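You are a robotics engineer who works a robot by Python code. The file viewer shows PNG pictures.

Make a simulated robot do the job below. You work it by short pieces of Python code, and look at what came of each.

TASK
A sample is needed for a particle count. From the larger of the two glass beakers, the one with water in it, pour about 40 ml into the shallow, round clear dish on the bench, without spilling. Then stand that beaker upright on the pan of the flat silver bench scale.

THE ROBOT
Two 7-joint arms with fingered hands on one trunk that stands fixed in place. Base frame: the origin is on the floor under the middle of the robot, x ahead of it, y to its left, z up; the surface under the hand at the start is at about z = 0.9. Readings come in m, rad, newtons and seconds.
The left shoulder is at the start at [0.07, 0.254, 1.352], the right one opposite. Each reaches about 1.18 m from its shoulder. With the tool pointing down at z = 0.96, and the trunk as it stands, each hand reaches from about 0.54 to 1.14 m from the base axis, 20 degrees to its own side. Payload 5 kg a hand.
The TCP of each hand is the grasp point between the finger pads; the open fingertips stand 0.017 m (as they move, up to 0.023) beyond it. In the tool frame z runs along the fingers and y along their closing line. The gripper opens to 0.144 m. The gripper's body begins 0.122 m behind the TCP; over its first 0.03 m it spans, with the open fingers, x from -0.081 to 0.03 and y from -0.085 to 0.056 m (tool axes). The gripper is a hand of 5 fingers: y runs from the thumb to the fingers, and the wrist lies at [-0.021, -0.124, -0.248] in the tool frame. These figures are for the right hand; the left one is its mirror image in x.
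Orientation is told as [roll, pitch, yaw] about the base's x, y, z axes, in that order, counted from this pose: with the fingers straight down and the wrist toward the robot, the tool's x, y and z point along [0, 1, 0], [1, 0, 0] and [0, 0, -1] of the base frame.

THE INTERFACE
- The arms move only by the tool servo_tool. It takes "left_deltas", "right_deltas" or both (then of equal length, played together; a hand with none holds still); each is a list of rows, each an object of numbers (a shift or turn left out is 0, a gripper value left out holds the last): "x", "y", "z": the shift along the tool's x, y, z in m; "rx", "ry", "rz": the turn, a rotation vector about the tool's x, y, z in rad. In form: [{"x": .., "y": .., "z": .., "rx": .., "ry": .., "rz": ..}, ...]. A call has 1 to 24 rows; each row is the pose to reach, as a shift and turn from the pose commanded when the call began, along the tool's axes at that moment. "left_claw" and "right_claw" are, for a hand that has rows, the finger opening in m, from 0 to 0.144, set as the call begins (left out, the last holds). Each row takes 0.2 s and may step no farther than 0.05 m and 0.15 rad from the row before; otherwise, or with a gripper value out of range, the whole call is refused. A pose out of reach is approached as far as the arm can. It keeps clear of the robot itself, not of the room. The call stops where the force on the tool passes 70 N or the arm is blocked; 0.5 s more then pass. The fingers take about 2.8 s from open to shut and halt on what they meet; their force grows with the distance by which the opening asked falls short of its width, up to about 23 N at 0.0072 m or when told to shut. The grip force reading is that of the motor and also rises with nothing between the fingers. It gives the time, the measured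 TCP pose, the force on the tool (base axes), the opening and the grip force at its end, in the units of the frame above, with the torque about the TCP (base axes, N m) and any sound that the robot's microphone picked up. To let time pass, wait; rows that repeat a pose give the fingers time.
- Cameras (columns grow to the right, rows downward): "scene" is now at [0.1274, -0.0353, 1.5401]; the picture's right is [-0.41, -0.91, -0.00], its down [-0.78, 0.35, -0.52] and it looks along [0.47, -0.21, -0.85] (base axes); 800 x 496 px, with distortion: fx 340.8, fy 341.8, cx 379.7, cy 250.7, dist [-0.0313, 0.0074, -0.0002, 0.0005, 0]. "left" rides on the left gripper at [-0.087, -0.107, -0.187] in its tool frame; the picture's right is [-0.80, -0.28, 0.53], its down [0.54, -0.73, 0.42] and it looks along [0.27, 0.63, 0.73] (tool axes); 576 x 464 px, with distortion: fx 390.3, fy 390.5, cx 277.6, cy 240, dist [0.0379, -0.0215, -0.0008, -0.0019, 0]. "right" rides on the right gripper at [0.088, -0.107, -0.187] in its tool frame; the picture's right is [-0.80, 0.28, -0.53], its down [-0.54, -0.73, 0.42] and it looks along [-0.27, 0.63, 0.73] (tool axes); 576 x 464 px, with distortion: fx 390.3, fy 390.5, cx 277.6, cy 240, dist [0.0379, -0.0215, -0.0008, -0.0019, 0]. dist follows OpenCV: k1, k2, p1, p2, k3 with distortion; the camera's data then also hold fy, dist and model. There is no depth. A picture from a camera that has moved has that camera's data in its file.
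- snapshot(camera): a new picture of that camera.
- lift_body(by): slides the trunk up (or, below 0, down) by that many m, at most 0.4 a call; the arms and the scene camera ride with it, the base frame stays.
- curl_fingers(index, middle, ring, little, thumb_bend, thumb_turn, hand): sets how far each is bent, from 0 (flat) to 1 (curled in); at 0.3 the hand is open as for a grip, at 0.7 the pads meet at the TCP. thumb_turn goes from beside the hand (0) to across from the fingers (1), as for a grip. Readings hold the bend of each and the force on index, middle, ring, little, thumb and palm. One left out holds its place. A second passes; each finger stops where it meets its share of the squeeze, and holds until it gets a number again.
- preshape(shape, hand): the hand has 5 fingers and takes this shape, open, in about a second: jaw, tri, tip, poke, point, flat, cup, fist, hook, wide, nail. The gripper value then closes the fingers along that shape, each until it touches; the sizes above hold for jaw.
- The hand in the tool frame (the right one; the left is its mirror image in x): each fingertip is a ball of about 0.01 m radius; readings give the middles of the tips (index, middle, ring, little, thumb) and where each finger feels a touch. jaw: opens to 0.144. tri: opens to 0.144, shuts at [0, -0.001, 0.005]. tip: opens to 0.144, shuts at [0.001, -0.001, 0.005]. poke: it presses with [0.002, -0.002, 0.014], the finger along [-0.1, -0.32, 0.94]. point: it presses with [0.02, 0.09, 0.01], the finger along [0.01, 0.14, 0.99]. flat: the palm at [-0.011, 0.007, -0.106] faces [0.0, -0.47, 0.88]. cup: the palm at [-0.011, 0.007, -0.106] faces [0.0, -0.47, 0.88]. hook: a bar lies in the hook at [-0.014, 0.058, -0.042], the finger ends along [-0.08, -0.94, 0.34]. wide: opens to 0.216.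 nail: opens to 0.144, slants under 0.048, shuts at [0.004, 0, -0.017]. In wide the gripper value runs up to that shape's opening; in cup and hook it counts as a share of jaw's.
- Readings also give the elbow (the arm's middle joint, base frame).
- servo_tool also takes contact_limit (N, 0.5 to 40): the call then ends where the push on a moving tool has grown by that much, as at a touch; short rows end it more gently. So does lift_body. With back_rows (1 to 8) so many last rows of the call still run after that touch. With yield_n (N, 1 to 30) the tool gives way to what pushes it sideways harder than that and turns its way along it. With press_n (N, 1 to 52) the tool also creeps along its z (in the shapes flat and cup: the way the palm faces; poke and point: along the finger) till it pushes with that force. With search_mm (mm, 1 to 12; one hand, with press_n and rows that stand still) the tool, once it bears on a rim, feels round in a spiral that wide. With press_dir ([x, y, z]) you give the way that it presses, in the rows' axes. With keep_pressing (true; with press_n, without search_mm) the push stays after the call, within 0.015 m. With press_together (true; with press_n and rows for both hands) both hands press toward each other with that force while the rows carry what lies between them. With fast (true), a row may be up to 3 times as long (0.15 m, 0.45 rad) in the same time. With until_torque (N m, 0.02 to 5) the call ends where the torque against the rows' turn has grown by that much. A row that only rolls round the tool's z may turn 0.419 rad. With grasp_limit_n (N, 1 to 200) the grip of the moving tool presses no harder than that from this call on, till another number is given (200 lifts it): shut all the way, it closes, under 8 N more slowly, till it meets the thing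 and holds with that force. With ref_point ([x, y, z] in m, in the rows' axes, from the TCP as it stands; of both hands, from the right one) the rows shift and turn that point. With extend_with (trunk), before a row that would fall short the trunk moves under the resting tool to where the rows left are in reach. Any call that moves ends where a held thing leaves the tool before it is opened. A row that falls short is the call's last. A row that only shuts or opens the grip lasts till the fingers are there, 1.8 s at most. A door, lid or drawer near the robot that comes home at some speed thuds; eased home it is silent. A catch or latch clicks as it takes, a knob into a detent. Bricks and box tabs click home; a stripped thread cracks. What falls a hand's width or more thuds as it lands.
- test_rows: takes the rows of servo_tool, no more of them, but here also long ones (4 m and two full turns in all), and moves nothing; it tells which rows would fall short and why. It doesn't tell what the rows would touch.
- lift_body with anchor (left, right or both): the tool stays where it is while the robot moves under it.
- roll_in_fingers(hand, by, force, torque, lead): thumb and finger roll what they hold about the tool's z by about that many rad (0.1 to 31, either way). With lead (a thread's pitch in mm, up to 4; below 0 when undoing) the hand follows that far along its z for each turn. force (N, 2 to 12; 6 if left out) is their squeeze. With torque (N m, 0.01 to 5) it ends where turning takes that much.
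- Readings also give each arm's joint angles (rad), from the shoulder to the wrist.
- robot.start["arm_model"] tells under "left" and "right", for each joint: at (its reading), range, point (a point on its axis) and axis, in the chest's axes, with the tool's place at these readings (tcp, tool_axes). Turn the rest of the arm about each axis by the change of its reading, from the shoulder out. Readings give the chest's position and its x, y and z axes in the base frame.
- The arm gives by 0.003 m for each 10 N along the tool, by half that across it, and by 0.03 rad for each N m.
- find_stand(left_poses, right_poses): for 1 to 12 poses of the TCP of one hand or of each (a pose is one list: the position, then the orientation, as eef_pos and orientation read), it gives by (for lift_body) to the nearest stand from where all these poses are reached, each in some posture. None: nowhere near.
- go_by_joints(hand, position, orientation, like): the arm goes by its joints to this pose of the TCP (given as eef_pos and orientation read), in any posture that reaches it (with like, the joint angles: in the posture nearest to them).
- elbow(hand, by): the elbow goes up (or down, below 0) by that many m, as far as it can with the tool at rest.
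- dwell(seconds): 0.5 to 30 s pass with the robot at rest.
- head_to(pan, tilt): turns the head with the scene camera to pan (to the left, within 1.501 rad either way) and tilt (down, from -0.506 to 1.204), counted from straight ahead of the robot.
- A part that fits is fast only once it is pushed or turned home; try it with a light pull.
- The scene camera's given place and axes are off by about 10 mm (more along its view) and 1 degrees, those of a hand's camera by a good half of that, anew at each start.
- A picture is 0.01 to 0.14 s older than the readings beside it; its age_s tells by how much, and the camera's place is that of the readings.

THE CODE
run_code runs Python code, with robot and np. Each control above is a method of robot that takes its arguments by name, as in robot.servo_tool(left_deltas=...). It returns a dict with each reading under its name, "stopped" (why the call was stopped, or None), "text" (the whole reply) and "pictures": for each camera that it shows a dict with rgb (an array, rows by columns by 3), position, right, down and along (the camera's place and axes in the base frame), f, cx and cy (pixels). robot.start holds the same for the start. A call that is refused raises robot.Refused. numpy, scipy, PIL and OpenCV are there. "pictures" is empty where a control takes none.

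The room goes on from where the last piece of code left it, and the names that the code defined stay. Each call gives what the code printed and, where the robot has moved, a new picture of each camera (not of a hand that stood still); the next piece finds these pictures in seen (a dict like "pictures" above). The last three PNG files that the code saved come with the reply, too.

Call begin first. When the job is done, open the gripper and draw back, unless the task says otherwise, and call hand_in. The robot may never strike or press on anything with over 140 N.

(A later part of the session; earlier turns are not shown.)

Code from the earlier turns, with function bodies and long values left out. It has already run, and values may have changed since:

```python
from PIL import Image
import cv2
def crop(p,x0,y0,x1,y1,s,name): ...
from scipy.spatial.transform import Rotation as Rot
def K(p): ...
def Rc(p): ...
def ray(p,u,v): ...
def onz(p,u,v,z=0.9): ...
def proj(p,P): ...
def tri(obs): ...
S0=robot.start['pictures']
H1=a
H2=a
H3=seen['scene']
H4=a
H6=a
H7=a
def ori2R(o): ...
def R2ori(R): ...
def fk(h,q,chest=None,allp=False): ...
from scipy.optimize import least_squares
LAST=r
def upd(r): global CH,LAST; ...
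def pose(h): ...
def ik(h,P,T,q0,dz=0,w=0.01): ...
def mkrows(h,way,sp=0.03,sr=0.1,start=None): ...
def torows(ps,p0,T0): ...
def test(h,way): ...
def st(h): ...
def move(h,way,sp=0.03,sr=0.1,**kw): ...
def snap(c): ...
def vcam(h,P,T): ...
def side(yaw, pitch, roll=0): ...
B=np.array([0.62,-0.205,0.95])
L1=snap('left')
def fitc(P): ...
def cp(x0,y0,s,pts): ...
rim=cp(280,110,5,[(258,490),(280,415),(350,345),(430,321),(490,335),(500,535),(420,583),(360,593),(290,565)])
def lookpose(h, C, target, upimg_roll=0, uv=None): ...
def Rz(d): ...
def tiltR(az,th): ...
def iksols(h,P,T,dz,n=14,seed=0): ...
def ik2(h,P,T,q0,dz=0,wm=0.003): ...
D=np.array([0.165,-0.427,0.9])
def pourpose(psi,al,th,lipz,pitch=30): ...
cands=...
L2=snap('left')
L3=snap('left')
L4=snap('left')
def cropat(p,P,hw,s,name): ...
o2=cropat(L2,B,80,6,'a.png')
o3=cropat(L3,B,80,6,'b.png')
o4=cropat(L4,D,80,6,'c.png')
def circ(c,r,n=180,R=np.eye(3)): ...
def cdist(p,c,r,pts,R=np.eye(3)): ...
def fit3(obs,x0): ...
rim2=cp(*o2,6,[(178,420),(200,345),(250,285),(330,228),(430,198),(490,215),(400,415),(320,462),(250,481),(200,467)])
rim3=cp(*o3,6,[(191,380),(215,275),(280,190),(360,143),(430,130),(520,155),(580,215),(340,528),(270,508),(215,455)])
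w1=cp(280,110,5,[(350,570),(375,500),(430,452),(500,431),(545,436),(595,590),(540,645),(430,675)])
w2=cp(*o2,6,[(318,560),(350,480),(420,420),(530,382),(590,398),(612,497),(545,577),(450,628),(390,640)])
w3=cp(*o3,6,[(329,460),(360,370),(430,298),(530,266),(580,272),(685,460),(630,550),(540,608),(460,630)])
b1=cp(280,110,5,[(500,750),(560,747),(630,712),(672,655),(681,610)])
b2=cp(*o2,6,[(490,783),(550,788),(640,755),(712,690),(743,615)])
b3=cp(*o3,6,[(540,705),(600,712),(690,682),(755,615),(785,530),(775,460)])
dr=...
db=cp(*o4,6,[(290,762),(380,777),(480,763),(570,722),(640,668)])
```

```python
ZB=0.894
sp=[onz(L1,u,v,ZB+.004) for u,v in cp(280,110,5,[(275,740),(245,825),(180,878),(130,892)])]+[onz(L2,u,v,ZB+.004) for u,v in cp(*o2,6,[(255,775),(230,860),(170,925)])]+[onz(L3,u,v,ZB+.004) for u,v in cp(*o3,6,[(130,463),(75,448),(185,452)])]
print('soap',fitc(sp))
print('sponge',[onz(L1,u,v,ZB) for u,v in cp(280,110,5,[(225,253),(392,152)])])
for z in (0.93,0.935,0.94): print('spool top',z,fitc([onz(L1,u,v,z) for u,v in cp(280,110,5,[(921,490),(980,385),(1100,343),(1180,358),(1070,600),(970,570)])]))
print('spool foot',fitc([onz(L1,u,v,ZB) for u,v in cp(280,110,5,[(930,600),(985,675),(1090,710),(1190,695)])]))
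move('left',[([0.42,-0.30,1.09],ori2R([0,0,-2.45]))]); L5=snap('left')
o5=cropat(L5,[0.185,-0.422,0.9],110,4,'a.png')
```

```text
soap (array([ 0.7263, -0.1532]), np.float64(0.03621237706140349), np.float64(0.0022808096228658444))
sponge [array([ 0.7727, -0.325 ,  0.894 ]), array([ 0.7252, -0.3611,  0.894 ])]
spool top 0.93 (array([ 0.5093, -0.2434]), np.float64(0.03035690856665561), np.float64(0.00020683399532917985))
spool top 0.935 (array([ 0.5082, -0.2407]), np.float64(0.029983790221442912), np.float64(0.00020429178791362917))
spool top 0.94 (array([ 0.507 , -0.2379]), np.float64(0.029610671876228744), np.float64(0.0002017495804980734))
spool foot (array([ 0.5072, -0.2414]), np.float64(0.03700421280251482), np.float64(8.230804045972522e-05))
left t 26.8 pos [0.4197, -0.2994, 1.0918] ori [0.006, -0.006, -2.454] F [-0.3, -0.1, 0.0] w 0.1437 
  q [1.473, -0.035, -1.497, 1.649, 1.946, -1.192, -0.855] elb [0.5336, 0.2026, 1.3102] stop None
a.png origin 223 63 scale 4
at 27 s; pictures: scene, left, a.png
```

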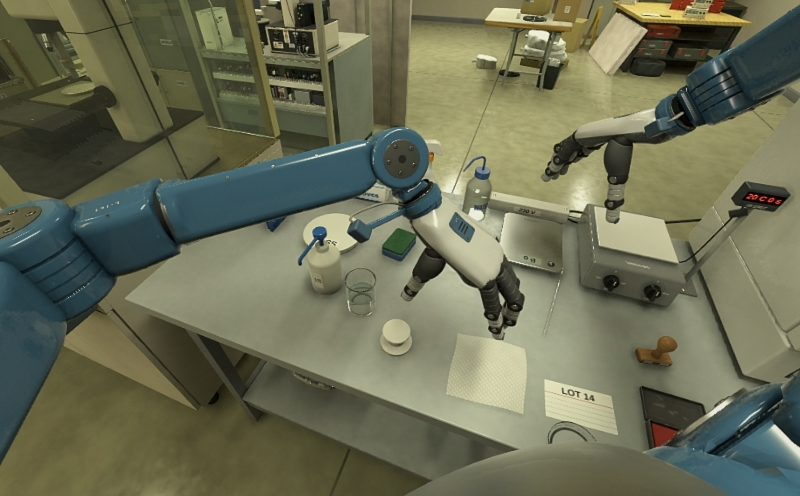

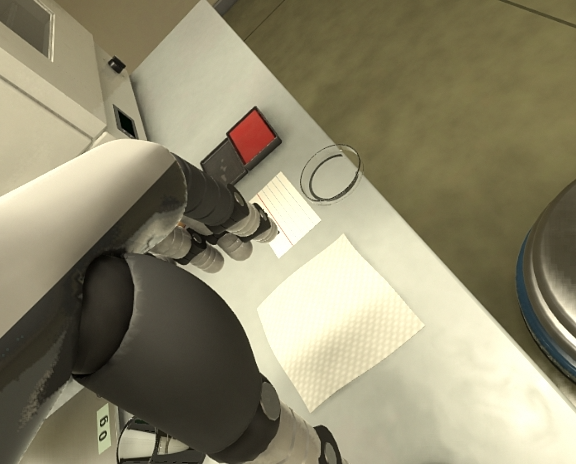

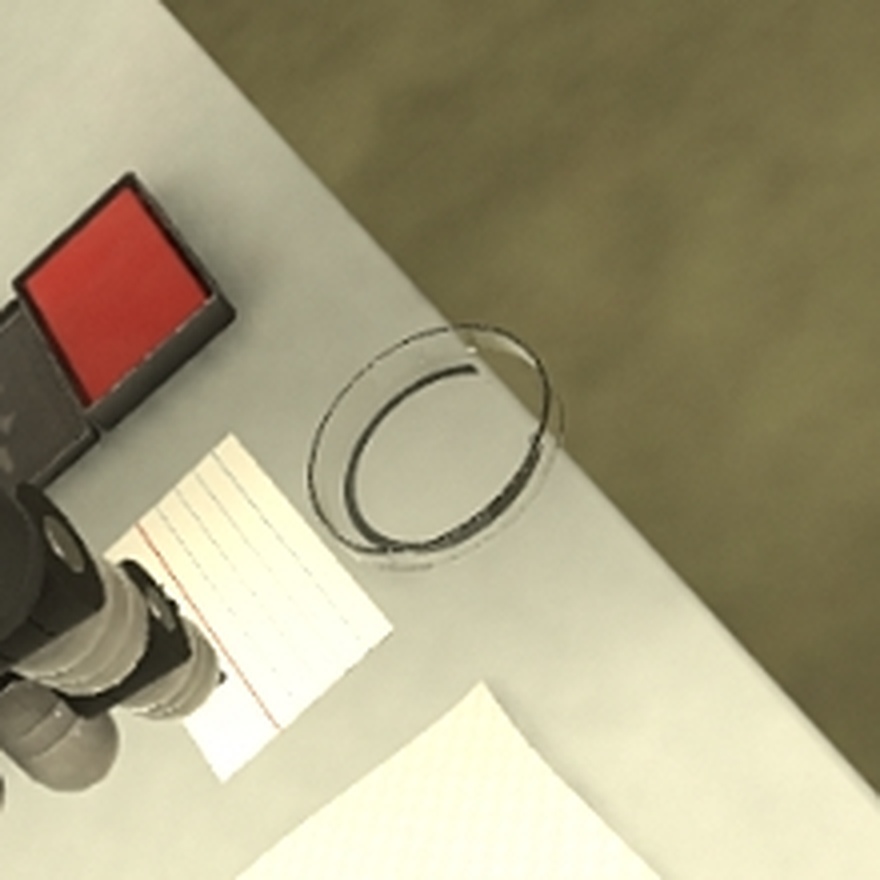

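```python
dr5=cp(*o5,4,[(309,475),(325,410),(380,355),(460,324),(520,340),(548,390),(535,460),(470,525),(390,551),(335,532)])
print(fit3([(L4,dr),(L5,dr5)],[0.185,-0.42,0.912,0.042]))
for a,b in [((425,94),(232,434)),((481,422),(393,628)),((229,490),(223,781)),((540,536),(483,682))]:
    print(tri([(L4,*cp(300,110,4,[a])[0]),(L5,*cp(*o5,4,[b])[0])]))
move('left',[([0.48,-0.15,1.15],ori2R([0,0,-1.5])),([0.52,0.08,1.17],ori2R([0,0,-1.0]))])
upd(robot.lift_body(by=0.25)); st('left'); st('right'); print(LAST['chest position'],LAST['trunk travel left (down, up)'])
```

```text
(array([ 0.1751, -0.4356,  0.8903,  0.045 ]), np.float64(0.6460124213558707))
(array([ 0.1544, -0.5379,  0.8717]), [array([-0.7, -0.2]), array([ 0.7, -0. ])])
(array([ 0.2426, -0.435 ,  0.8773]), [array([-1.1, -0.3]), array([ 1. , -0.1])])
(array([ 0.303 , -0.4839,  0.8801]), [array([-0.5, -0.2]), array([ 0.6, -0. ])])
(array([ 0.2618, -0.3965,  0.8777]), [array([-0.9, -0.3]), array([ 0.8, -0.1])])
left t 30.8 pos [0.5178, 0.0815, 1.1708] ori [0.006, -0.004, -0.998] F [-0.1, 0.3, -0.5] w 0.1437 
  q [1.765, 0.963, -1.597, 2.379, 1.438, -0.998, 0.504] elb [0.3624, 0.6174, 1.4089] stop None
left t 34.4 pos [0.5196, 0.0793, 1.4198] ori [0.005, 0.006, -0.995] F [-0.4, 0.3, 0.3] w 0.1437 
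  q [1.782, 0.958, -1.607, 2.377, 1.449, -1.002, 0.508] elb [0.3625, 0.6185, 1.6621] stop None
right t 34.4 pos [0.5191, -0.6616, 1.4185] ori [0.0, 0.001, 0.0] F [-0.7, -0.5, -0.1] w 0.1436 
  q [-0.068, 2.562, -0.778, 2.028, 0.62, 0.291, 1.621] elb [0.1204, -0.5294, 1.978] stop None
[0.006, -0.0018, 1.5999] [-0.7, 0.24]
at 34 s; pictures: scene, right, left
```

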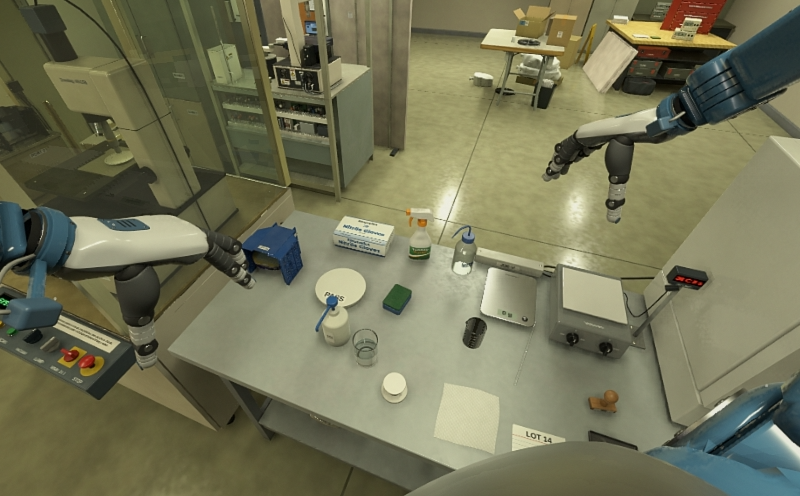

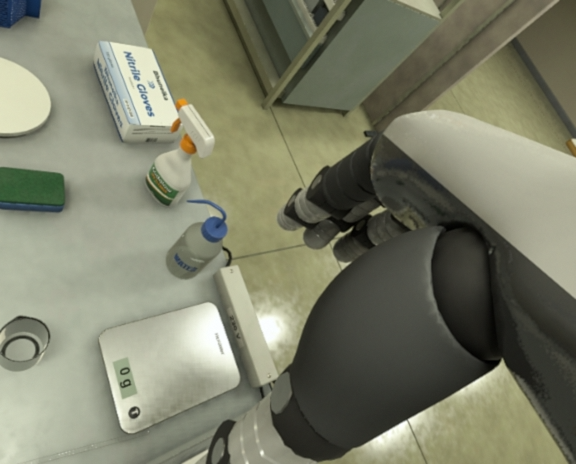

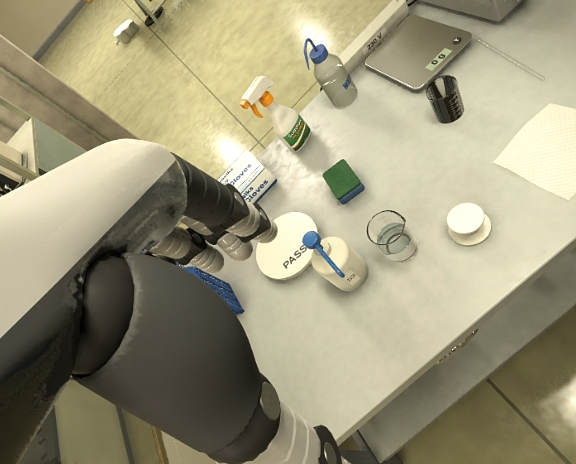

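```python
H9=seen['scene'];R1=seen['right'];L6=seen['left']
q=np.array(LAST['right_joint angles'])
Pt,Tt=np.array([0.58,-0.36,1.2]),side(60,55)
qt,e,pts=ik2('right',Pt,Tt,[-0.1,0.9,-0.5,1.7,0.4,-0.3,1.5]);print(qt,e,pts[3])
for s in np.linspace(0,1,6):
    P,T,pts,_=fk('right',q+(qt-q)*s,allp=True);print(P,pts[3],pts[5])
for name,P,T in [('g85',[0.63,-0.209,0.96],side(85,55)),('g10',[0.63,-0.209,0.96],side(10,55)),('g75',[0.63,-0.209,0.96],side(75,30))]:
    x,e,pts=ik2('right',np.array(P),T,qt);print(name,x,e,pts[3])
print(test('right',[(Pt,Tt)]))
```

```text
[-0.358   1.2446 -0.0535  2.3148  0.4432 -0.8164  1.7236] 4.495315440966458e-05 [ 0.0491 -0.6947  1.447 ]
[ 0.5116 -0.6568  1.4222] [ 0.1196 -0.5282  1.9767] [ 0.3867 -0.6782  1.6702]
[ 0.5379 -0.5831  1.316 ] [ 0.1343 -0.6146  1.8912] [ 0.412  -0.634   1.5591]
[ 0.556  -0.5011  1.246 ] [ 0.1353 -0.6773  1.7873] [ 0.4213 -0.5755  1.4781]
[ 0.5695 -0.4283  1.21  ] [ 0.1209 -0.7126  1.6729] [ 0.4192 -0.5165  1.4272]
[ 0.5788 -0.3787  1.1992] [ 0.0915 -0.7184  1.5566] [ 0.4092 -0.4681  1.4011]
[ 0.58 -0.36  1.2 ] [ 0.0491 -0.6947  1.447 ] [ 0.3925 -0.4363  1.3911]
g85 [ 0.2108  0.8766 -0.8156  1.7656  0.5614 -0.4459  1.126 ] 0.00024827976029606304 [ 0.1596 -0.5955  1.2944]
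g10 [-0.0255  0.2505 -0.5536  1.8283 -0.6323 -1.4623  2.2032] 1.6288120717853182e-06 [ 0.0878 -0.3505  1.1424]
g75 [ 0.0855  0.8412 -0.774   1.6162  0.4669  0.0322  1.48  ] 8.481055672267327e-06 [ 0.1227 -0.5847  1.2744]
every row is in reach
right fingertips at the last pose, as now bent (base frame): [[0.653, -0.39, 1.204], [0.644, -0.407, 1.189], [0.634, -0.427, 1.18], [0.615, -0.454, 1.189], [0.507, -0.315, 1.2]]
at 34 s; pictures: scene
```

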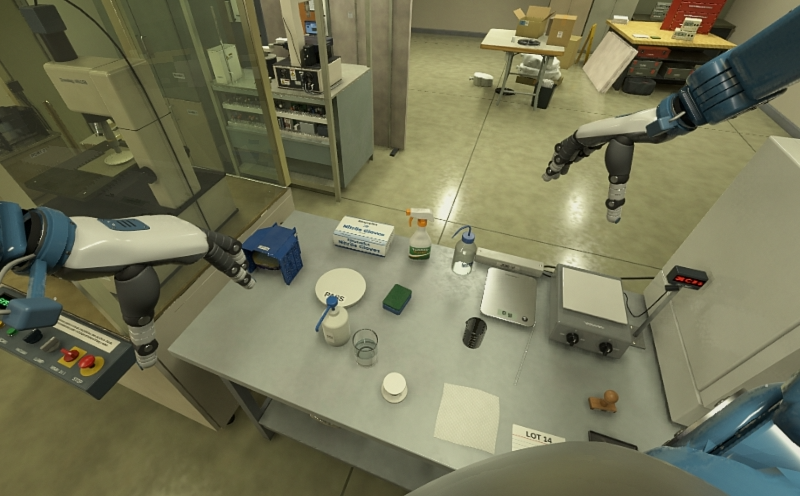

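```python
upd(robot.go_by_joints(hand='right',position=Pt.tolist(),orientation=R2ori(Tt).tolist(),like=[0.1,1.3,-0.6,2.3,0.3,-0.7,1.8])); st('right')
R2=snap('right'); crop(R2,0,0,576,464,1.5,'a.png')
move('right',[([0.58,-0.38,1.13],side(15,70))]); R3=snap('right'); crop(R3,0,0,576,464,1.5,'b.png')
move('right',[([0.64,-0.30,1.12],side(85,65))]); R4=snap('right')
```

```text
right t 39.6 pos [0.5798, -0.3599, 1.2011] ori [0.607, 0.002, -0.523] F [0.7, -0.2, 0.0] w 0.1436 
  q [-0.03, 1.492, -0.518, 2.328, 0.262, -0.728, 2.094] elb [0.0989, -0.7182, 1.5476] stop None
right t 42.5 pos [0.5799, -0.3804, 1.1269] ori [0.353, 0.001, -1.307] F [0.7, 1.1, 0.3] w 0.1435 
  q [0.185, 0.909, -0.611, 2.265, 0.113, -1.827, 2.173] elb [0.1578, -0.6125, 1.3095] stop None
right t 46.3 pos [0.6396, -0.2996, 1.1225] ori [0.434, 0.0, -0.09] F [1.0, -0.2, 0.5] w 0.1435 
  q [0.356, 1.171, -0.77, 2.056, 0.716, -0.723, 1.155] elb [0.1667, -0.6747, 1.4174] stop None
at 46 s; pictures: scene, right, a.png, b.png
```

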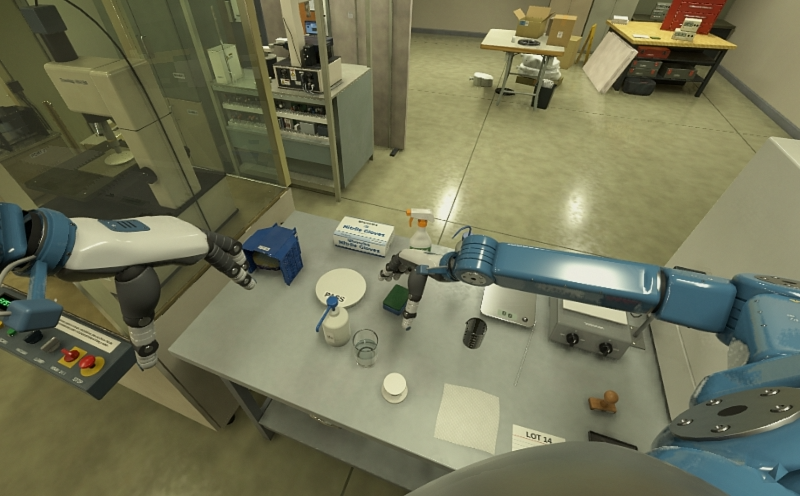

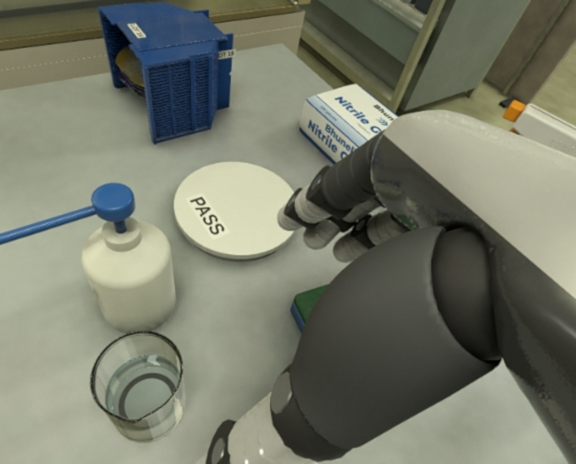

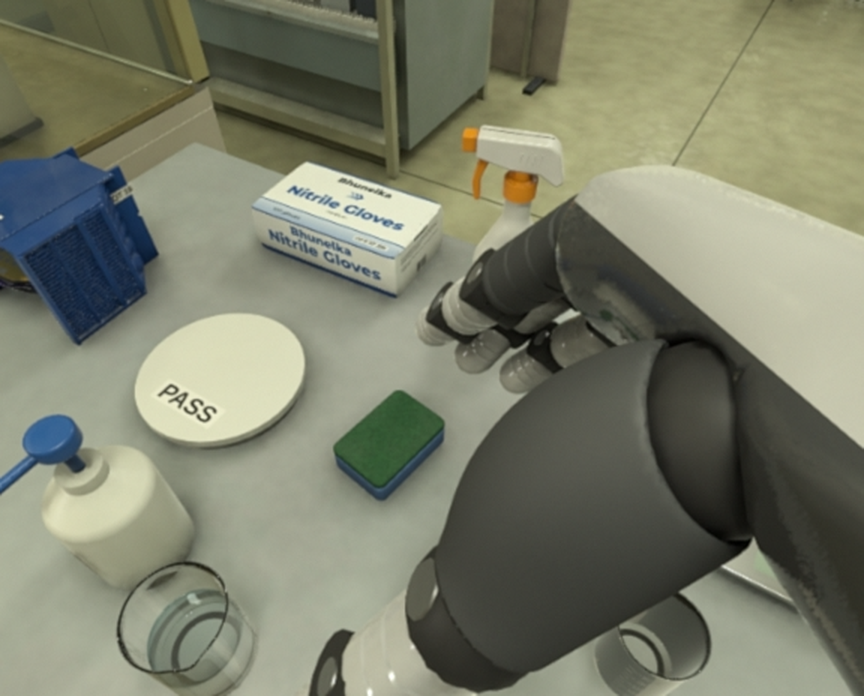

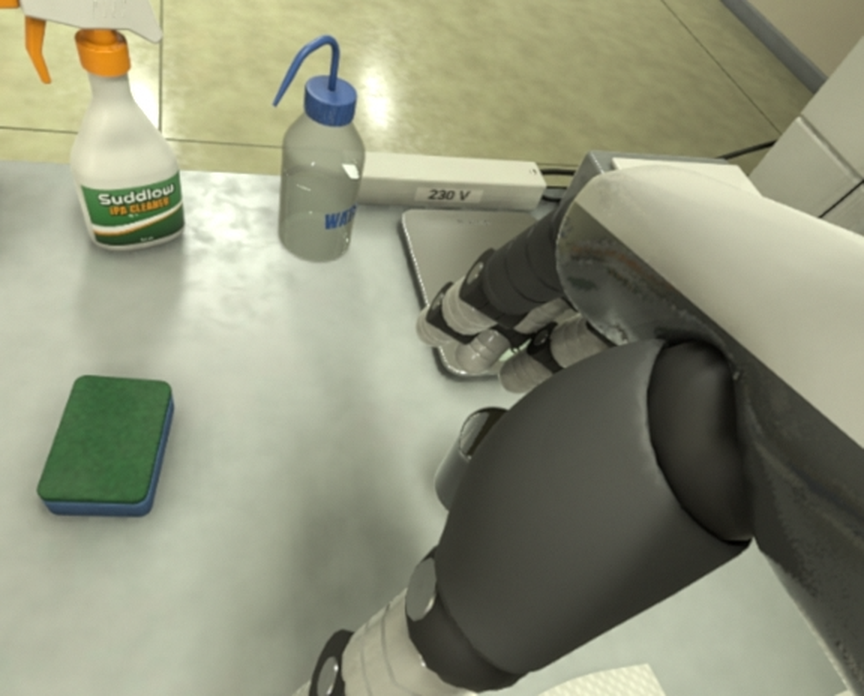

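```python
PICS={'S0':('scene',S0['scene']),'H1':('scene',H1),'H2':('scene',H2),'H3':('scene',H3),'H4':('scene',H4),'H6':('scene',H6),'H7':('scene',H7),'H9':('scene',H9),
'L0':('left',S0['left']),'L1':('left',L1),'L2':('left',L2),'L3':('left',L3),'L4':('left',L4),'L5':('left',L5),'L6':('left',L6),
'R0':('right',S0['right']),'R1':('right',R1),'R2':('right',R2),'R3':('right',R3),'R4':('right',R4)}
def ortho(p,c,half,res=0.001):
    n=int(round(half/res)); g=np.arange(-n,n+1)*res; X,Y=np.meshgrid(g,g)
    P=np.c_[c[0]+X.ravel(),c[1]-Y.ravel(),np.full(X.size,c[2])]
    cam=(P-p['position'])@Rc(p)
    if (cam[:,2]<0.05).any() or (np.abs(cam[:,:2]/cam[:,2:])>1.6).any(): return None
    uv=proj(p,P).astype(np.float32)
    return cv2.remap(p['rgb'],uv[:,0].reshape(X.shape),uv[:,1].reshape(X.shape),cv2.INTER_CUBIC,borderValue=(255,0,255))
F={'sponge':(onz(R2,390/1.5,438/1.5,0.925),0.055,'R2'),'pass':(onz(R4,207,216,0.915),0.04,'R4'),'spool':(np.array([0.508,-0.241,0.935]),0.036,'L1'),
'lot':(onz(L4,368,188,0.896),0.04,'L4'),'disp':(onz(S0['right'],180,342,0.915),0.035,'R0'),'cloth1':(onz(L4,435,245,0.897),0.025,'L4'),'cloth2':(onz(L4,462,390,0.897),0.025,'L4'),'cloth3':(onz(L4,317,393,0.897),0.025,'L4'),
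'glove':(onz(R2,357/1.5,205/1.5,0.965),0.05,'R2'),'pump':(onz(R4,113,196,1.075),0.02,'R4'),'tare':(onz(S0['right'],194,390,0.915),0.016,'R0'),'pad':(onz(L4,395,72,0.91),0.045,'L4')}
OBS=[];tiles=[]
for fn,(c,half,ref) in F.items():
    tp=ortho(PICS[ref][1],c,half); row=[cv2.resize(tp,(70,70))]; names=[]
    for pn,(cam,p) in PICS.items():
        im=ortho(p,c,half+0.025)
        if im is None: continue
        g=lambda a:cv2.GaussianBlur(a.astype(np.float32),(0,0),1.3)
        m=cv2.matchTemplate(g(im),g(tp),cv2.TM_CCOEFF_NORMED); j,i=np.unravel_index(m.argmax(),m.shape)
        if m.max()<0.8 or min(i,j)==0 or max(i,j)==m.shape[0]-1: continue
        sub=im[j:j+tp.shape[0],i:i+tp.shape[1]]
        if ((sub[...,0]>250)&(sub[...,1]<5)).mean()>0.02: continue
        di=0.5*(m[j,i-1]-m[j,i+1])/(m[j,i-1]-2*m[j,i]+m[j,i+1]);dj=0.5*(m[j-1,i]-m[j+1,i])/(m[j-1,i]-2*m[j,i]+m[j+1,i])
        X=c+np.array([(i+di-25)*.001,-(j+dj-25)*.001,0]); OBS.append((fn,pn,proj(p,X)[0])); row.append(cv2.resize(sub,(70,70)));names.append(pn)
    print(fn,c,names); tiles.append(np.hstack(row+[np.zeros((70,70,3),np.uint8)]*(21-len(row))))
Image.fromarray(np.vstack(tiles)).save('a.png')
```

```text
sponge [ 0.7826 -0.3769  0.925 ] ['S0', 'H1', 'H2', 'H3', 'H4', 'H6', 'H9', 'L3', 'L6', 'R2', 'R3']
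pass [ 0.8778 -0.1831  0.915 ] ['R2', 'R4']
spool [ 0.508 -0.241  0.935] ['H9', 'L1', 'L3', 'L6']
lot [ 0.2511 -0.5041  0.896 ] ['H3', 'H4', 'H6', 'H7', 'L4']
disp [ 0.5763 -0.6666  0.915 ] ['R0']
cloth1 [ 0.2668 -0.3847  0.897 ] ['S0', 'H2', 'H3', 'H6', 'H7', 'H9', 'L4', 'L5']
cloth2 [ 0.3622 -0.2754  0.897 ] ['L4']
cloth3 [ 0.4681 -0.3721  0.897 ] ['S0', 'H1', 'H2', 'H3', 'H4', 'H6', 'H7', 'H9', 'L4', 'L6']
glove [ 1.1136 -0.4046  0.965 ] ['R1', 'R2']
pump [ 0.7402 -0.145   1.075 ] ['R2', 'R4']
tare [ 0.5369 -0.705   0.915 ] ['R0']
pad [ 0.0991 -0.5913  0.91  ] ['L4', 'L5']
at 46 s; pictures: a.png
```

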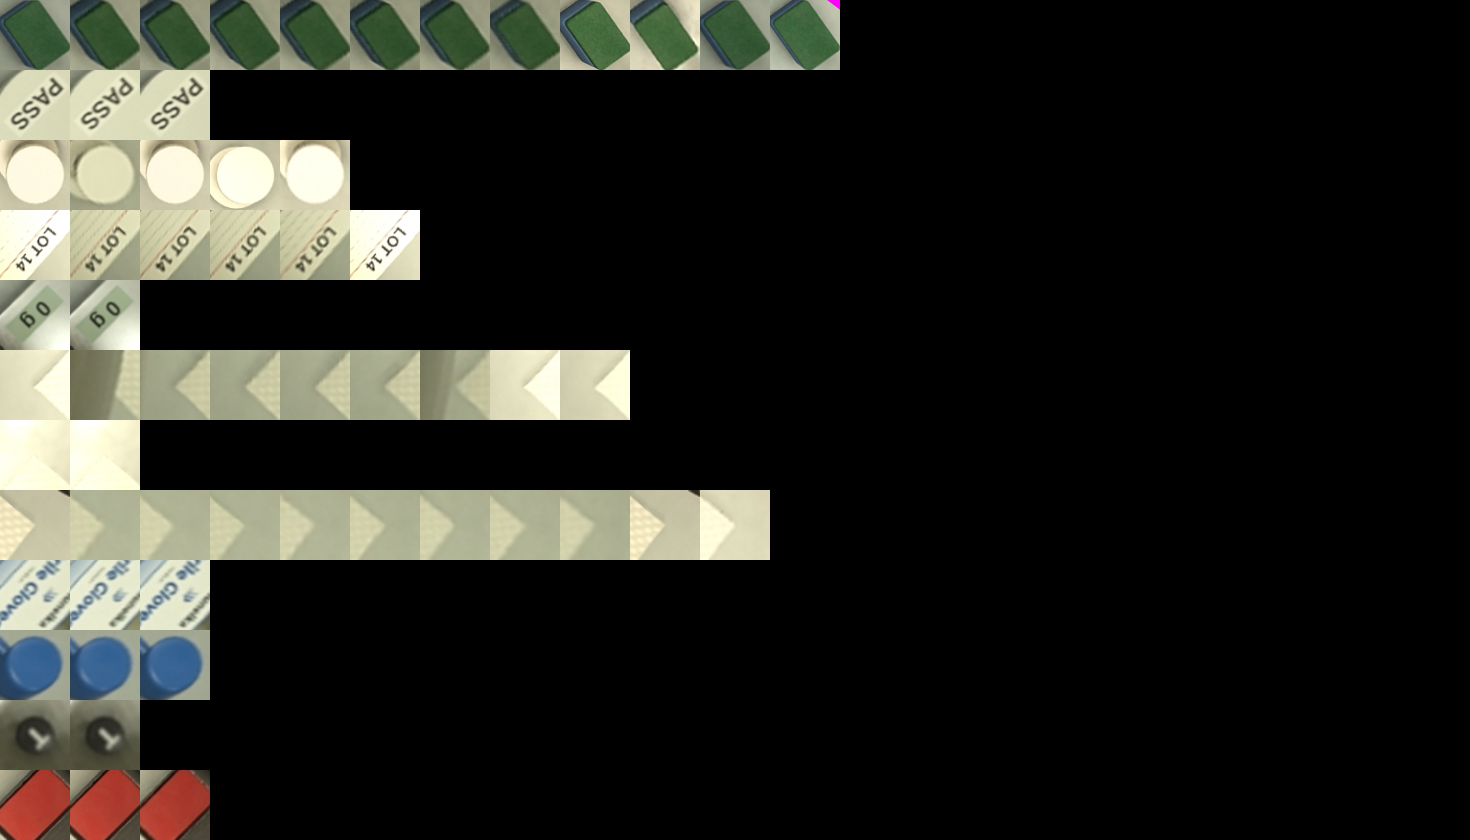

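```python
CAL={k:np.zeros(6) for k in ('scene','left','right')}
def cal(p,cam,x=None):
    x=CAL[cam] if x is None else x; R=Rc(p); R2_=R@Rot.from_rotvec(x[:3]).as_matrix(); d=dict(p); d.update(position=np.array(p['position'])+R@x[3:],right=R2_[:,0],down=R2_[:,1],along=R2_[:,2]); return d
def match(F,sr,thr=0.7):
    OBS=[];tiles=[];n=int(round(sr*1000))
    for fn,(c,half,ref) in F.items():
        tp=ortho(cal(PICS[ref][1],PICS[ref][0]),c,half); row=[cv2.resize(tp,(70,70))]; names=[]
        for pn,(cam,p) in PICS.items():
            p=cal(p,cam); im=ortho(p,c,half+sr)
            if im is None: continue
            if fn=='sponge': g=lambda a:cv2.GaussianBlur(((a[...,1]>1.25*a[...,0])&(a[...,1]>1.25*a[...,2])).astype(np.float32),(0,0),1.5)
            else: g=lambda a:cv2.GaussianBlur(a.astype(np.float32),(0,0),1.5)-cv2.GaussianBlur(a.astype(np.float32),(0,0),7)
            big=g(ortho(cal(PICS[ref][1],PICS[ref][0]),c,half+0.01))[10:-10,10:-10]
            m=cv2.matchTemplate(g(im),big,cv2.TM_CCOEFF_NORMED); j,i=np.unravel_index(m.argmax(),m.shape)
            if m.max()<(thr if fn!='sponge' else 0.93) or min(i,j)==0 or max(i,j)==m.shape[0]-1: continue
            sub=im[j:j+tp.shape[0],i:i+tp.shape[1]]
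            if ((sub[...,0]>250)&(sub[...,1]<5)).mean()>0.02: continue
            di=0.5*(m[j,i-1]-m[j,i+1])/(m[j,i-1]-2*m[j,i]+m[j,i+1]);dj=0.5*(m[j-1,i]-m[j+1,i])/(m[j-1,i]-2*m[j,i]+m[j+1,i])
            X=c+np.array([(i+di-n)*.001,-(j+dj-n)*.001,0]); OBS.append((fn,pn,proj(p,X)[0])); row.append(cv2.resize(sub,(70,70)));names.append(pn)
        print(fn,c,names); tiles.append(np.hstack(row+[np.zeros((70,70,3),np.uint8)]*(21-len(row))))
    Image.fromarray(np.vstack(tiles)).save('a.png'); return OBS
MAN=[('spout','L1',cp(280,110,5,[(566,412)])[0]),('spout','L2',cp(*o2,6,[(524,277)])[0]),('spout','L3',cp(*o3,6,[(549,455)])[0])]
for k,(a,b) in enumerate([((425,94),(232,434)),((481,422),(393,628)),((229,490),(223,781))]): MAN+=[('card%d'%k,'L4',cp(300,110,4,[a])[0]),('card%d'%k,'L5',cp(*o5,4,[b])[0])]
for k,(a,b) in enumerate([((694,617),(835,413)),((397,536),(602,448)),((389,384),(562,312))]): MAN+=[('card%d'%k,'H6',cp(450,300,4,[a])[0]),('card%d'%k,'H7',cp(300,300,4,[b])[0])]
X0={'spout':np.array([0.5975,-0.22,0.985]),'card0':np.array([0.16,-0.53,0.895]),'card1':np.array([0.245,-0.43,0.895]),'card2':np.array([0.30,-0.48,0.895])}
def BA(OBS,X0):
    names=[n for n in X0 if sum(o[0]==n for o in OBS)>1]; O=[o for o in OBS if o[0] in names]; cams=list(CAL)
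    def f(x):
        cs={pn:cal(p,cam,x[6*cams.index(cam):6*cams.index(cam)+6]) for pn,(cam,p) in PICS.items()}; X=x[18:].reshape(-1,3); r=[]
        for fn,pn,uv in O:
            e=(proj(cs[pn],X[names.index(fn)])[0]-uv)/0.7; r.append(e/(1+(e@e)/4)**0.25)
        pr=x[:18]/np.r_[[.012]*3,[.008]*3,[.007]*3,[.004]*3,[.007]*3,[.004]*3]
        return np.r_[np.concatenate(r),pr,((X-np.array([X0[n] for n in names]))/0.1).ravel()]
    s=least_squares(f,np.r_[np.concatenate([CAL[c] for c in cams]),np.concatenate([X0[n] for n in names])],x_scale=0.005,max_nfev=15)
    for i,c in enumerate(cams): CAL[c]=s.x[6*i:6*i+6]; print(c,CAL[c])
    X=dict(zip(names,s.x[18:].reshape(-1,3))); e=s.fun[:2*len(O)].reshape(-1,2)*0.7; print('rms',np.sqrt((e**2).mean()),[(o[0],o[1],v.round(1)) for o,v in zip(O,e) if np.linalg.norm(v)>1.5]); return X
OBS=match(F,0.04)
X=BA(OBS+MAN,{**X0,**{k:v[0] for k,v in F.items()}})
for k,v in X.items(): print(k,v)
```

```text
sponge [ 0.7826 -0.3769  0.925 ] ['S0', 'H1', 'H2', 'H3', 'H4', 'H6', 'H7', 'H9', 'L1', 'L2', 'L3', 'L6', 'R2', 'R3']
pass [ 0.8778 -0.1831  0.915 ] ['L3', 'L6', 'R2', 'R4']
spool [ 0.508 -0.241  0.935] ['H9', 'L1', 'L6']
lot [ 0.2511 -0.5041  0.896 ] ['H1', 'H3', 'H4', 'H6', 'H7', 'H9', 'L4']
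disp [ 0.5763 -0.6666  0.915 ] ['S0', 'H1', 'H3', 'H4', 'H6', 'H7', 'H9', 'R0', 'R1']
cloth1 [ 0.2668 -0.3847  0.897 ] ['H2', 'H3', 'H6', 'H7', 'H9', 'L4', 'L5']
cloth2 [ 0.3622 -0.2754  0.897 ] ['L4']
cloth3 [ 0.4681 -0.3721  0.897 ] ['L4']
glove [ 1.1136 -0.4046  0.965 ] ['S0', 'H2', 'H3', 'H6', 'H9', 'R1', 'R2']
pump [ 0.7402 -0.145   1.075 ] ['R2', 'R4']
tare [ 0.5369 -0.705   0.915 ] ['S0', 'H1', 'H2', 'H3', 'H4', 'H6', 'H7', 'H9', 'L6', 'R0']
pad [ 0.0991 -0.5913  0.91  ] ['L4', 'L5']
scene [ 0.0036 -0.0045  0.0047  0.0001 -0.0067 -0.0013]
left [ 0.0033 -0.0083  0.0063 -0.0009 -0.0038 -0.0007]
right [-0.0051  0.0041 -0.0023  0.0035  0.0025  0.0033]
rms 0.2503856351779563 []
spout [ 0.5994 -0.221   0.9911]
card0 [ 0.1633 -0.5263  0.8952]
card1 [ 0.2461 -0.4306  0.8955]
card2 [ 0.3038 -0.4803  0.8963]
sponge [ 0.7744 -0.3815  0.9269]
pass [ 0.8654 -0.1935  0.9237]
spool [ 0.5113 -0.2419  0.9405]
lot [ 0.2498 -0.5126  0.897 ]
disp [ 0.576  -0.6754  0.9142]
cloth1 [ 0.2658 -0.3913  0.8969]
glove [ 1.0984 -0.4083  0.9648]
pump [ 0.7144 -0.1684  1.1017]
tare [ 0.5354 -0.711   0.9199]
pad [ 0.0923 -0.6056  0.9052]
at 46 s; pictures: a.png
```

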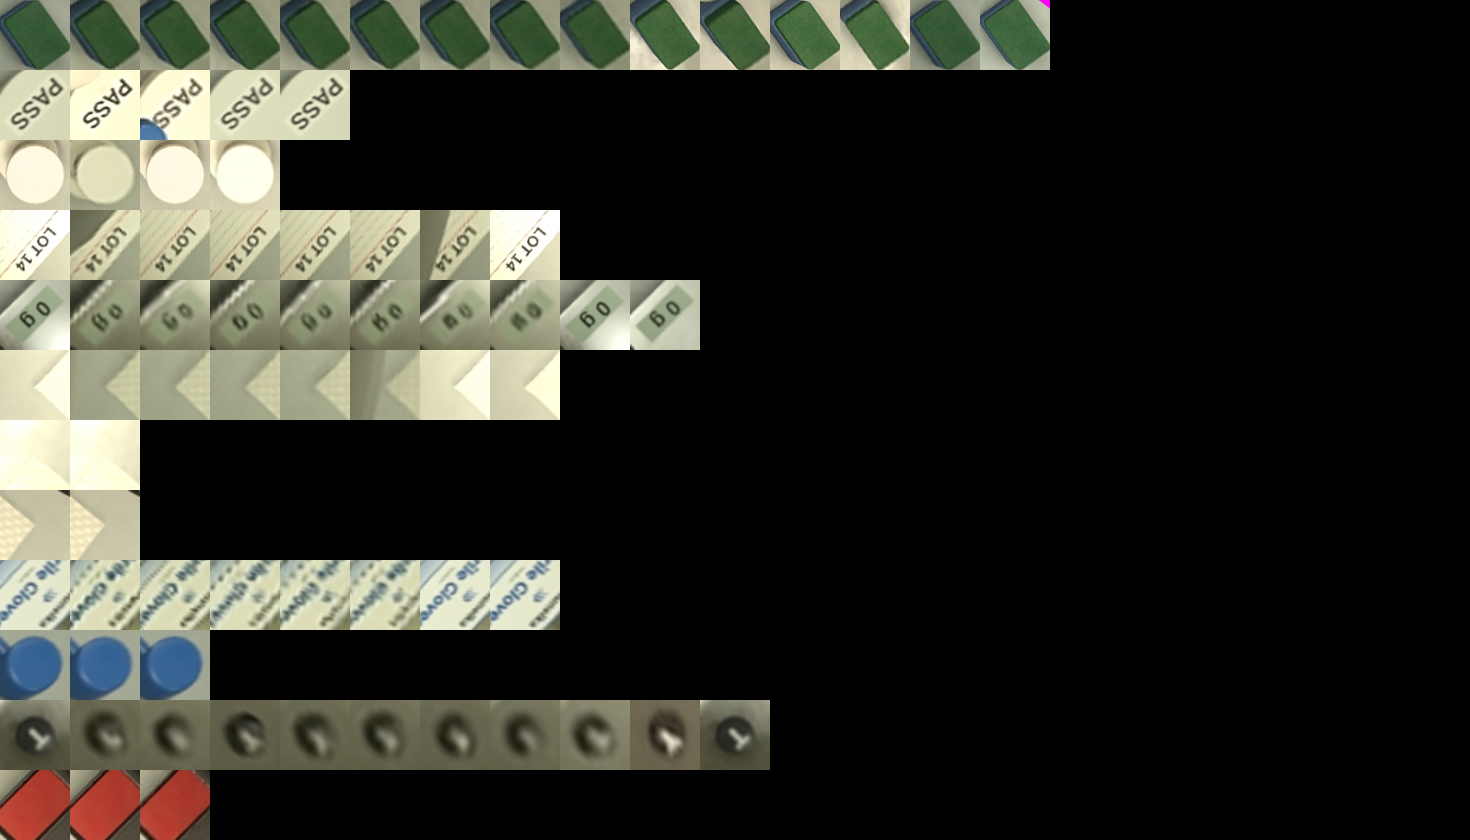

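```python
cL=lambda p:cal(p,'left');cR=lambda p:cal(p,'right');cS=lambda p:cal(p,'scene')
print('rim',fit3([(cL(L1),rim),(cL(L2),rim2),(cL(L3),rim3)],[0.625,-0.2,0.995,0.034]))
print('water',fit3([(cL(L1),w1),(cL(L2),w2),(cL(L3),w3)],[0.625,-0.2,0.95,0.032]))
print('foot',fit3([(cL(L1),b1),(cL(L2),b2),(cL(L3),b3)],[0.625,-0.2,0.9,0.034]))
print('dish',fit3([(cL(L4),dr),(cL(L5),dr5)],[0.185,-0.42,0.912,0.042]))
def over(p,curves,x0,y0,x1,y1,s,name,col=(255,0,0)):
    im=np.array(Image.fromarray(p['rgb']).crop((x0,y0,x1,y1)).resize((int((x1-x0)*s),int((y1-y0)*s)),Image.LANCZOS))
    for C in curves:
        for u,v in proj(p,C): cv2.circle(im,(int(round((u-x0+.5)*s-.5)),int(round((v-y0+.5)*s-.5))),2,col,-1)
    Image.fromarray(im).save(name)
x,_=fit3([(cL(L1),rim),(cL(L2),rim2),(cL(L3),rim3)],[0.625,-0.2,0.995,0.034]);BC=x[:3]
over(cR(R4),[circ(BC,x[3],36),circ([BC[0],BC[1],0.899],0.035,36),circ([0.727,-0.155,0.899],0.038,36)],50,240,250,460,4.5,'a.png')
```

```text
rim (array([ 0.6344, -0.2089,  0.9931,  0.0343]), np.float64(0.40946299523447205))
water (array([ 0.6346, -0.2087,  0.946 ,  0.0327]), np.float64(0.5183270076998454))
foot (array([ 0.6333, -0.2093,  0.901 ,  0.0335]), np.float64(0.3523313198802822))
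dish (array([ 0.1808, -0.4314,  0.9076,  0.0435]), np.float64(0.5620754058051876))
at 46 s; pictures: a.png
```

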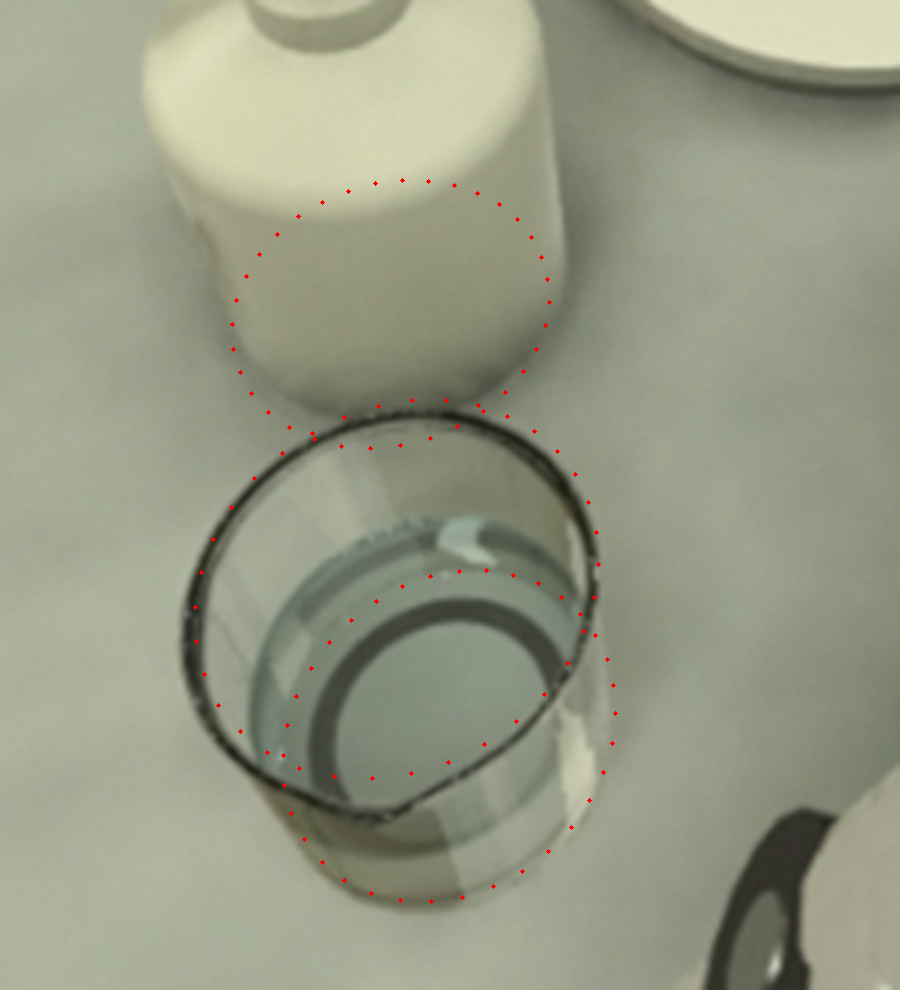

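```python
BC=np.array([0.6335,-0.2097,0.899])
print(test('left',[([0.50,0.14,1.10],ori2R([0,-0.35,-0.9]))]))
move('left',[([0.50,0.14,1.10],ori2R([0,-0.35,-0.9]))])
def fw(psi): return np.array([np.cos(np.radians(psi)),np.sin(np.radians(psi)),0])
G1=np.array([BC[0],BC[1],0.970])-0.002*fw(70); T1=side(70,60)
print(test('right',[(G1+[0,0,0.08],T1),(G1,T1),(G1+[0,0,0.01],side(35,60)),(G1,side(0,60))]))
r=upd(robot.preshape(shape='tri',hand='right'))
move('right',[(G1+[0,-0.04,0.13],T1),(G1+[0,0,0.065],T1)],right_claw=0.10)
print(LAST['right_fingertips'])
a=cL(snap('left')); cropat(a,[0.63,-0.21,1.0],100,4.5,'a.png')
```

```text
every row is in reach
left fingertips at the last pose, as now bent (base frame): [[0.541, 0.072, 1.124], [0.561, 0.086, 1.123], [0.578, 0.102, 1.129], [0.588, 0.125, 1.153], [0.452, 0.199, 1.069]]
left t 49.7 pos [0.5011, 0.1351, 1.0994] ori [-0.006, -0.349, -0.896] F [1.2, 0.0, 0.4] w 0.1437 
  q [0.806, 1.18, -1.581, 2.264, 0.056, -0.367, 0.946] elb [0.222, 0.6745, 1.4561] stop None
every row is in reach
right fingertips at the last pose, as now bent (base frame): [[0.644, -0.293, 0.97], [0.623, -0.294, 0.956], [0.6, -0.295, 0.95], [0.568, -0.292, 0.962], [0.636, -0.129, 0.967]]
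right t 53.0 pos [0.6321, -0.2121, 1.036] ori [0.525, 0.002, -0.346] F [-0.6, 0.2, -0.6] w 0.1015 
  q [0.176, 0.885, -0.742, 2.032, 0.204, -0.862, 1.566] elb [0.1493, -0.6013, 1.3005] stop None
[[0.0113, 0.06, 0.0065], [-0.0129, 0.0599, 0.0063], [-0.0343, -0.0101, -0.0786], [-0.0518, -0.0114, -0.088], [-0.0002, -0.0618, 0.0048]]
a.png origin 269 44 scale 4.5
at 54 s; pictures: scene, right, left, a.png
```

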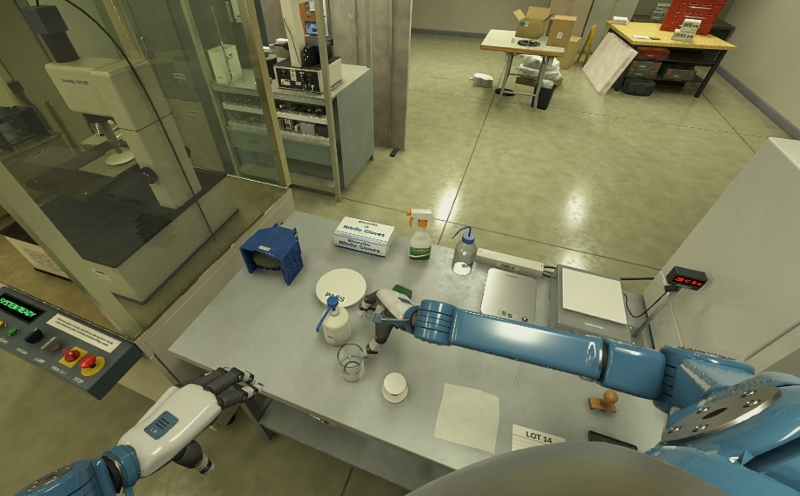

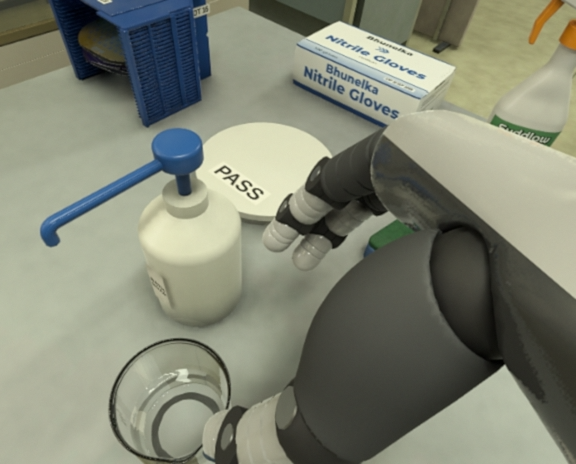

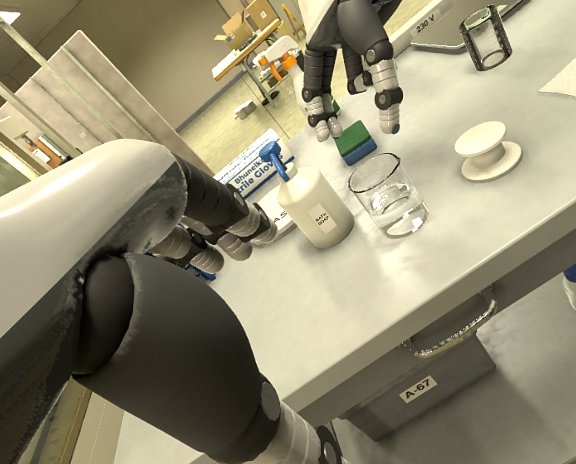

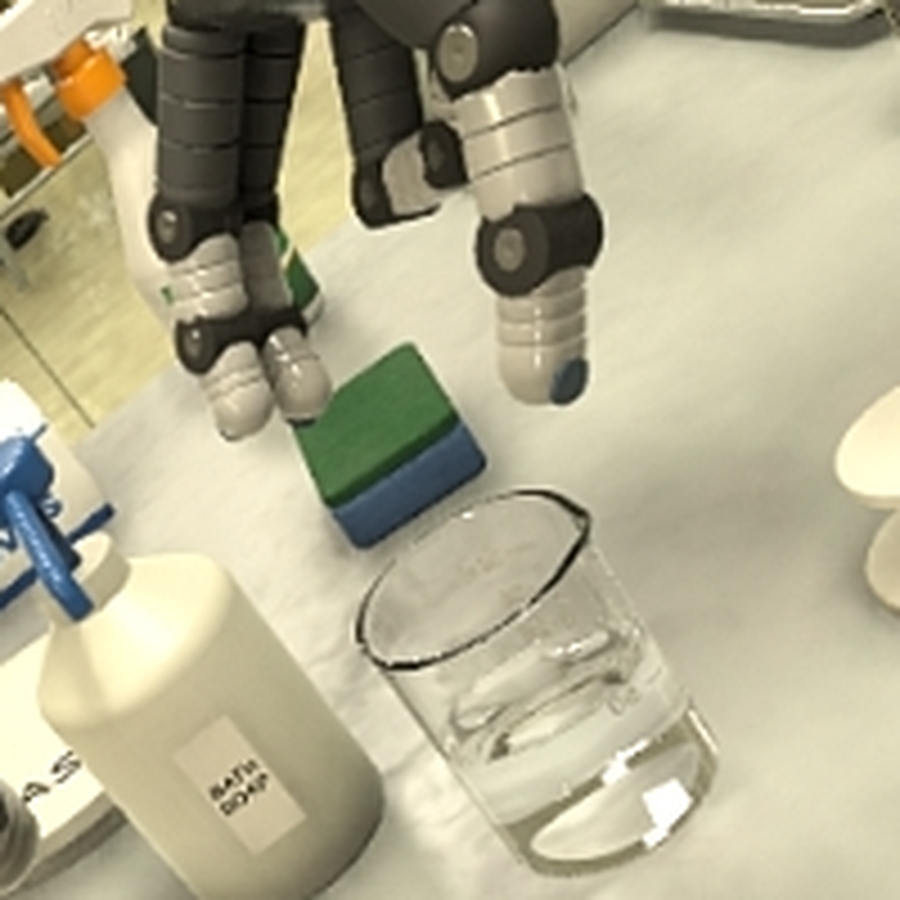

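```python
print(LAST['text'])
old=[circ([BC[0],BC[1],0.993],0.0343,36),circ(BC,0.035,36),circ([0.733,-0.153,0.899],0.039,36)]
L7=snap('left');R5=snap('right');H10=snap('scene')
over(cL(L7),old,290,100,490,280,5,'a.png')
over(cR(R5),old,60,224,340,464,4,'b.png')
over(cS(H10),old,300,290,430,410,7,'c.png')
```

```text
clock: 53.0
left_eef_pos: [0.5003, 0.1352, 1.0992]
left_orientation: [-0.006, -0.349, -0.896]
left_contact_force: [0.3, -1.3, 0.5]
left_wrist_torque: [-0.03, 0.02, -0.02]
left_grip_width: 0.1437
left_finger_force: 0.2
left_shape: jaw
left_bend: [0.3, 0.3, 0.3, 0.3, 0.3, 0.97]
left_finger forces: [0.1, 0.0, 0.1, 0.0, 0.0, 0.0]
left_fingertips: [[-0.0088, 0.0812, 0.0053], [0.0159, 0.0817, 0.0063], [0.0388, 0.0836, 0.0002], [0.0607, 0.0802, -0.0272], [0.0005, -0.0825, 0.0026]]
left_joint angles: [0.805, 1.178, -1.581, 2.264, 0.054, -0.367, 0.946]
left_elbow: [0.222, 0.6745, 1.4561]
right_eef_pos: [0.6321, -0.2121, 1.036]
right_orientation: [0.525, 0.002, -0.346]
right_contact_force: [-0.6, 0.2, -0.6]
right_wrist_torque: [0.01, 0.02, -0.01]
right_grip_width: 0.1015
right_finger_force: 0.0
right_shape: tri
right_bend: [0.42, 0.42, 0.95, 0.96, 0.41, 0.99]
right_finger forces: [0.0, 0.0, 0.0, 0.0, 0.1, 0.0]
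right_fingertips: [[0.0113, 0.06, 0.0065], [-0.0129, 0.0599, 0.0063], [-0.0343, -0.0101, -0.0786], [-0.0518, -0.0114, -0.088], [-0.0002, -0.0618, 0.0048]]
right_joint angles: [0.176, 0.885, -0.742, 2.032, 0.204, -0.862, 1.566]
right_elbow: [0.1493, -0.6013, 1.3005]
right joints allow a turn about the tool's z of: [2.094, -5.76]
trunk travel left (down, up): [-0.7, 0.24]
chest position: [0.0062, 0.0016, 1.6023]
chest axes: [[1.0, 0.0, -0.0037], [0.0, 1.0, -0.0001], [0.0037, 0.0001, 1.0]]
head pan, tilt: [-0.421, 0.759]
at 55 s; pictures: a.png, b.png, c.png
```

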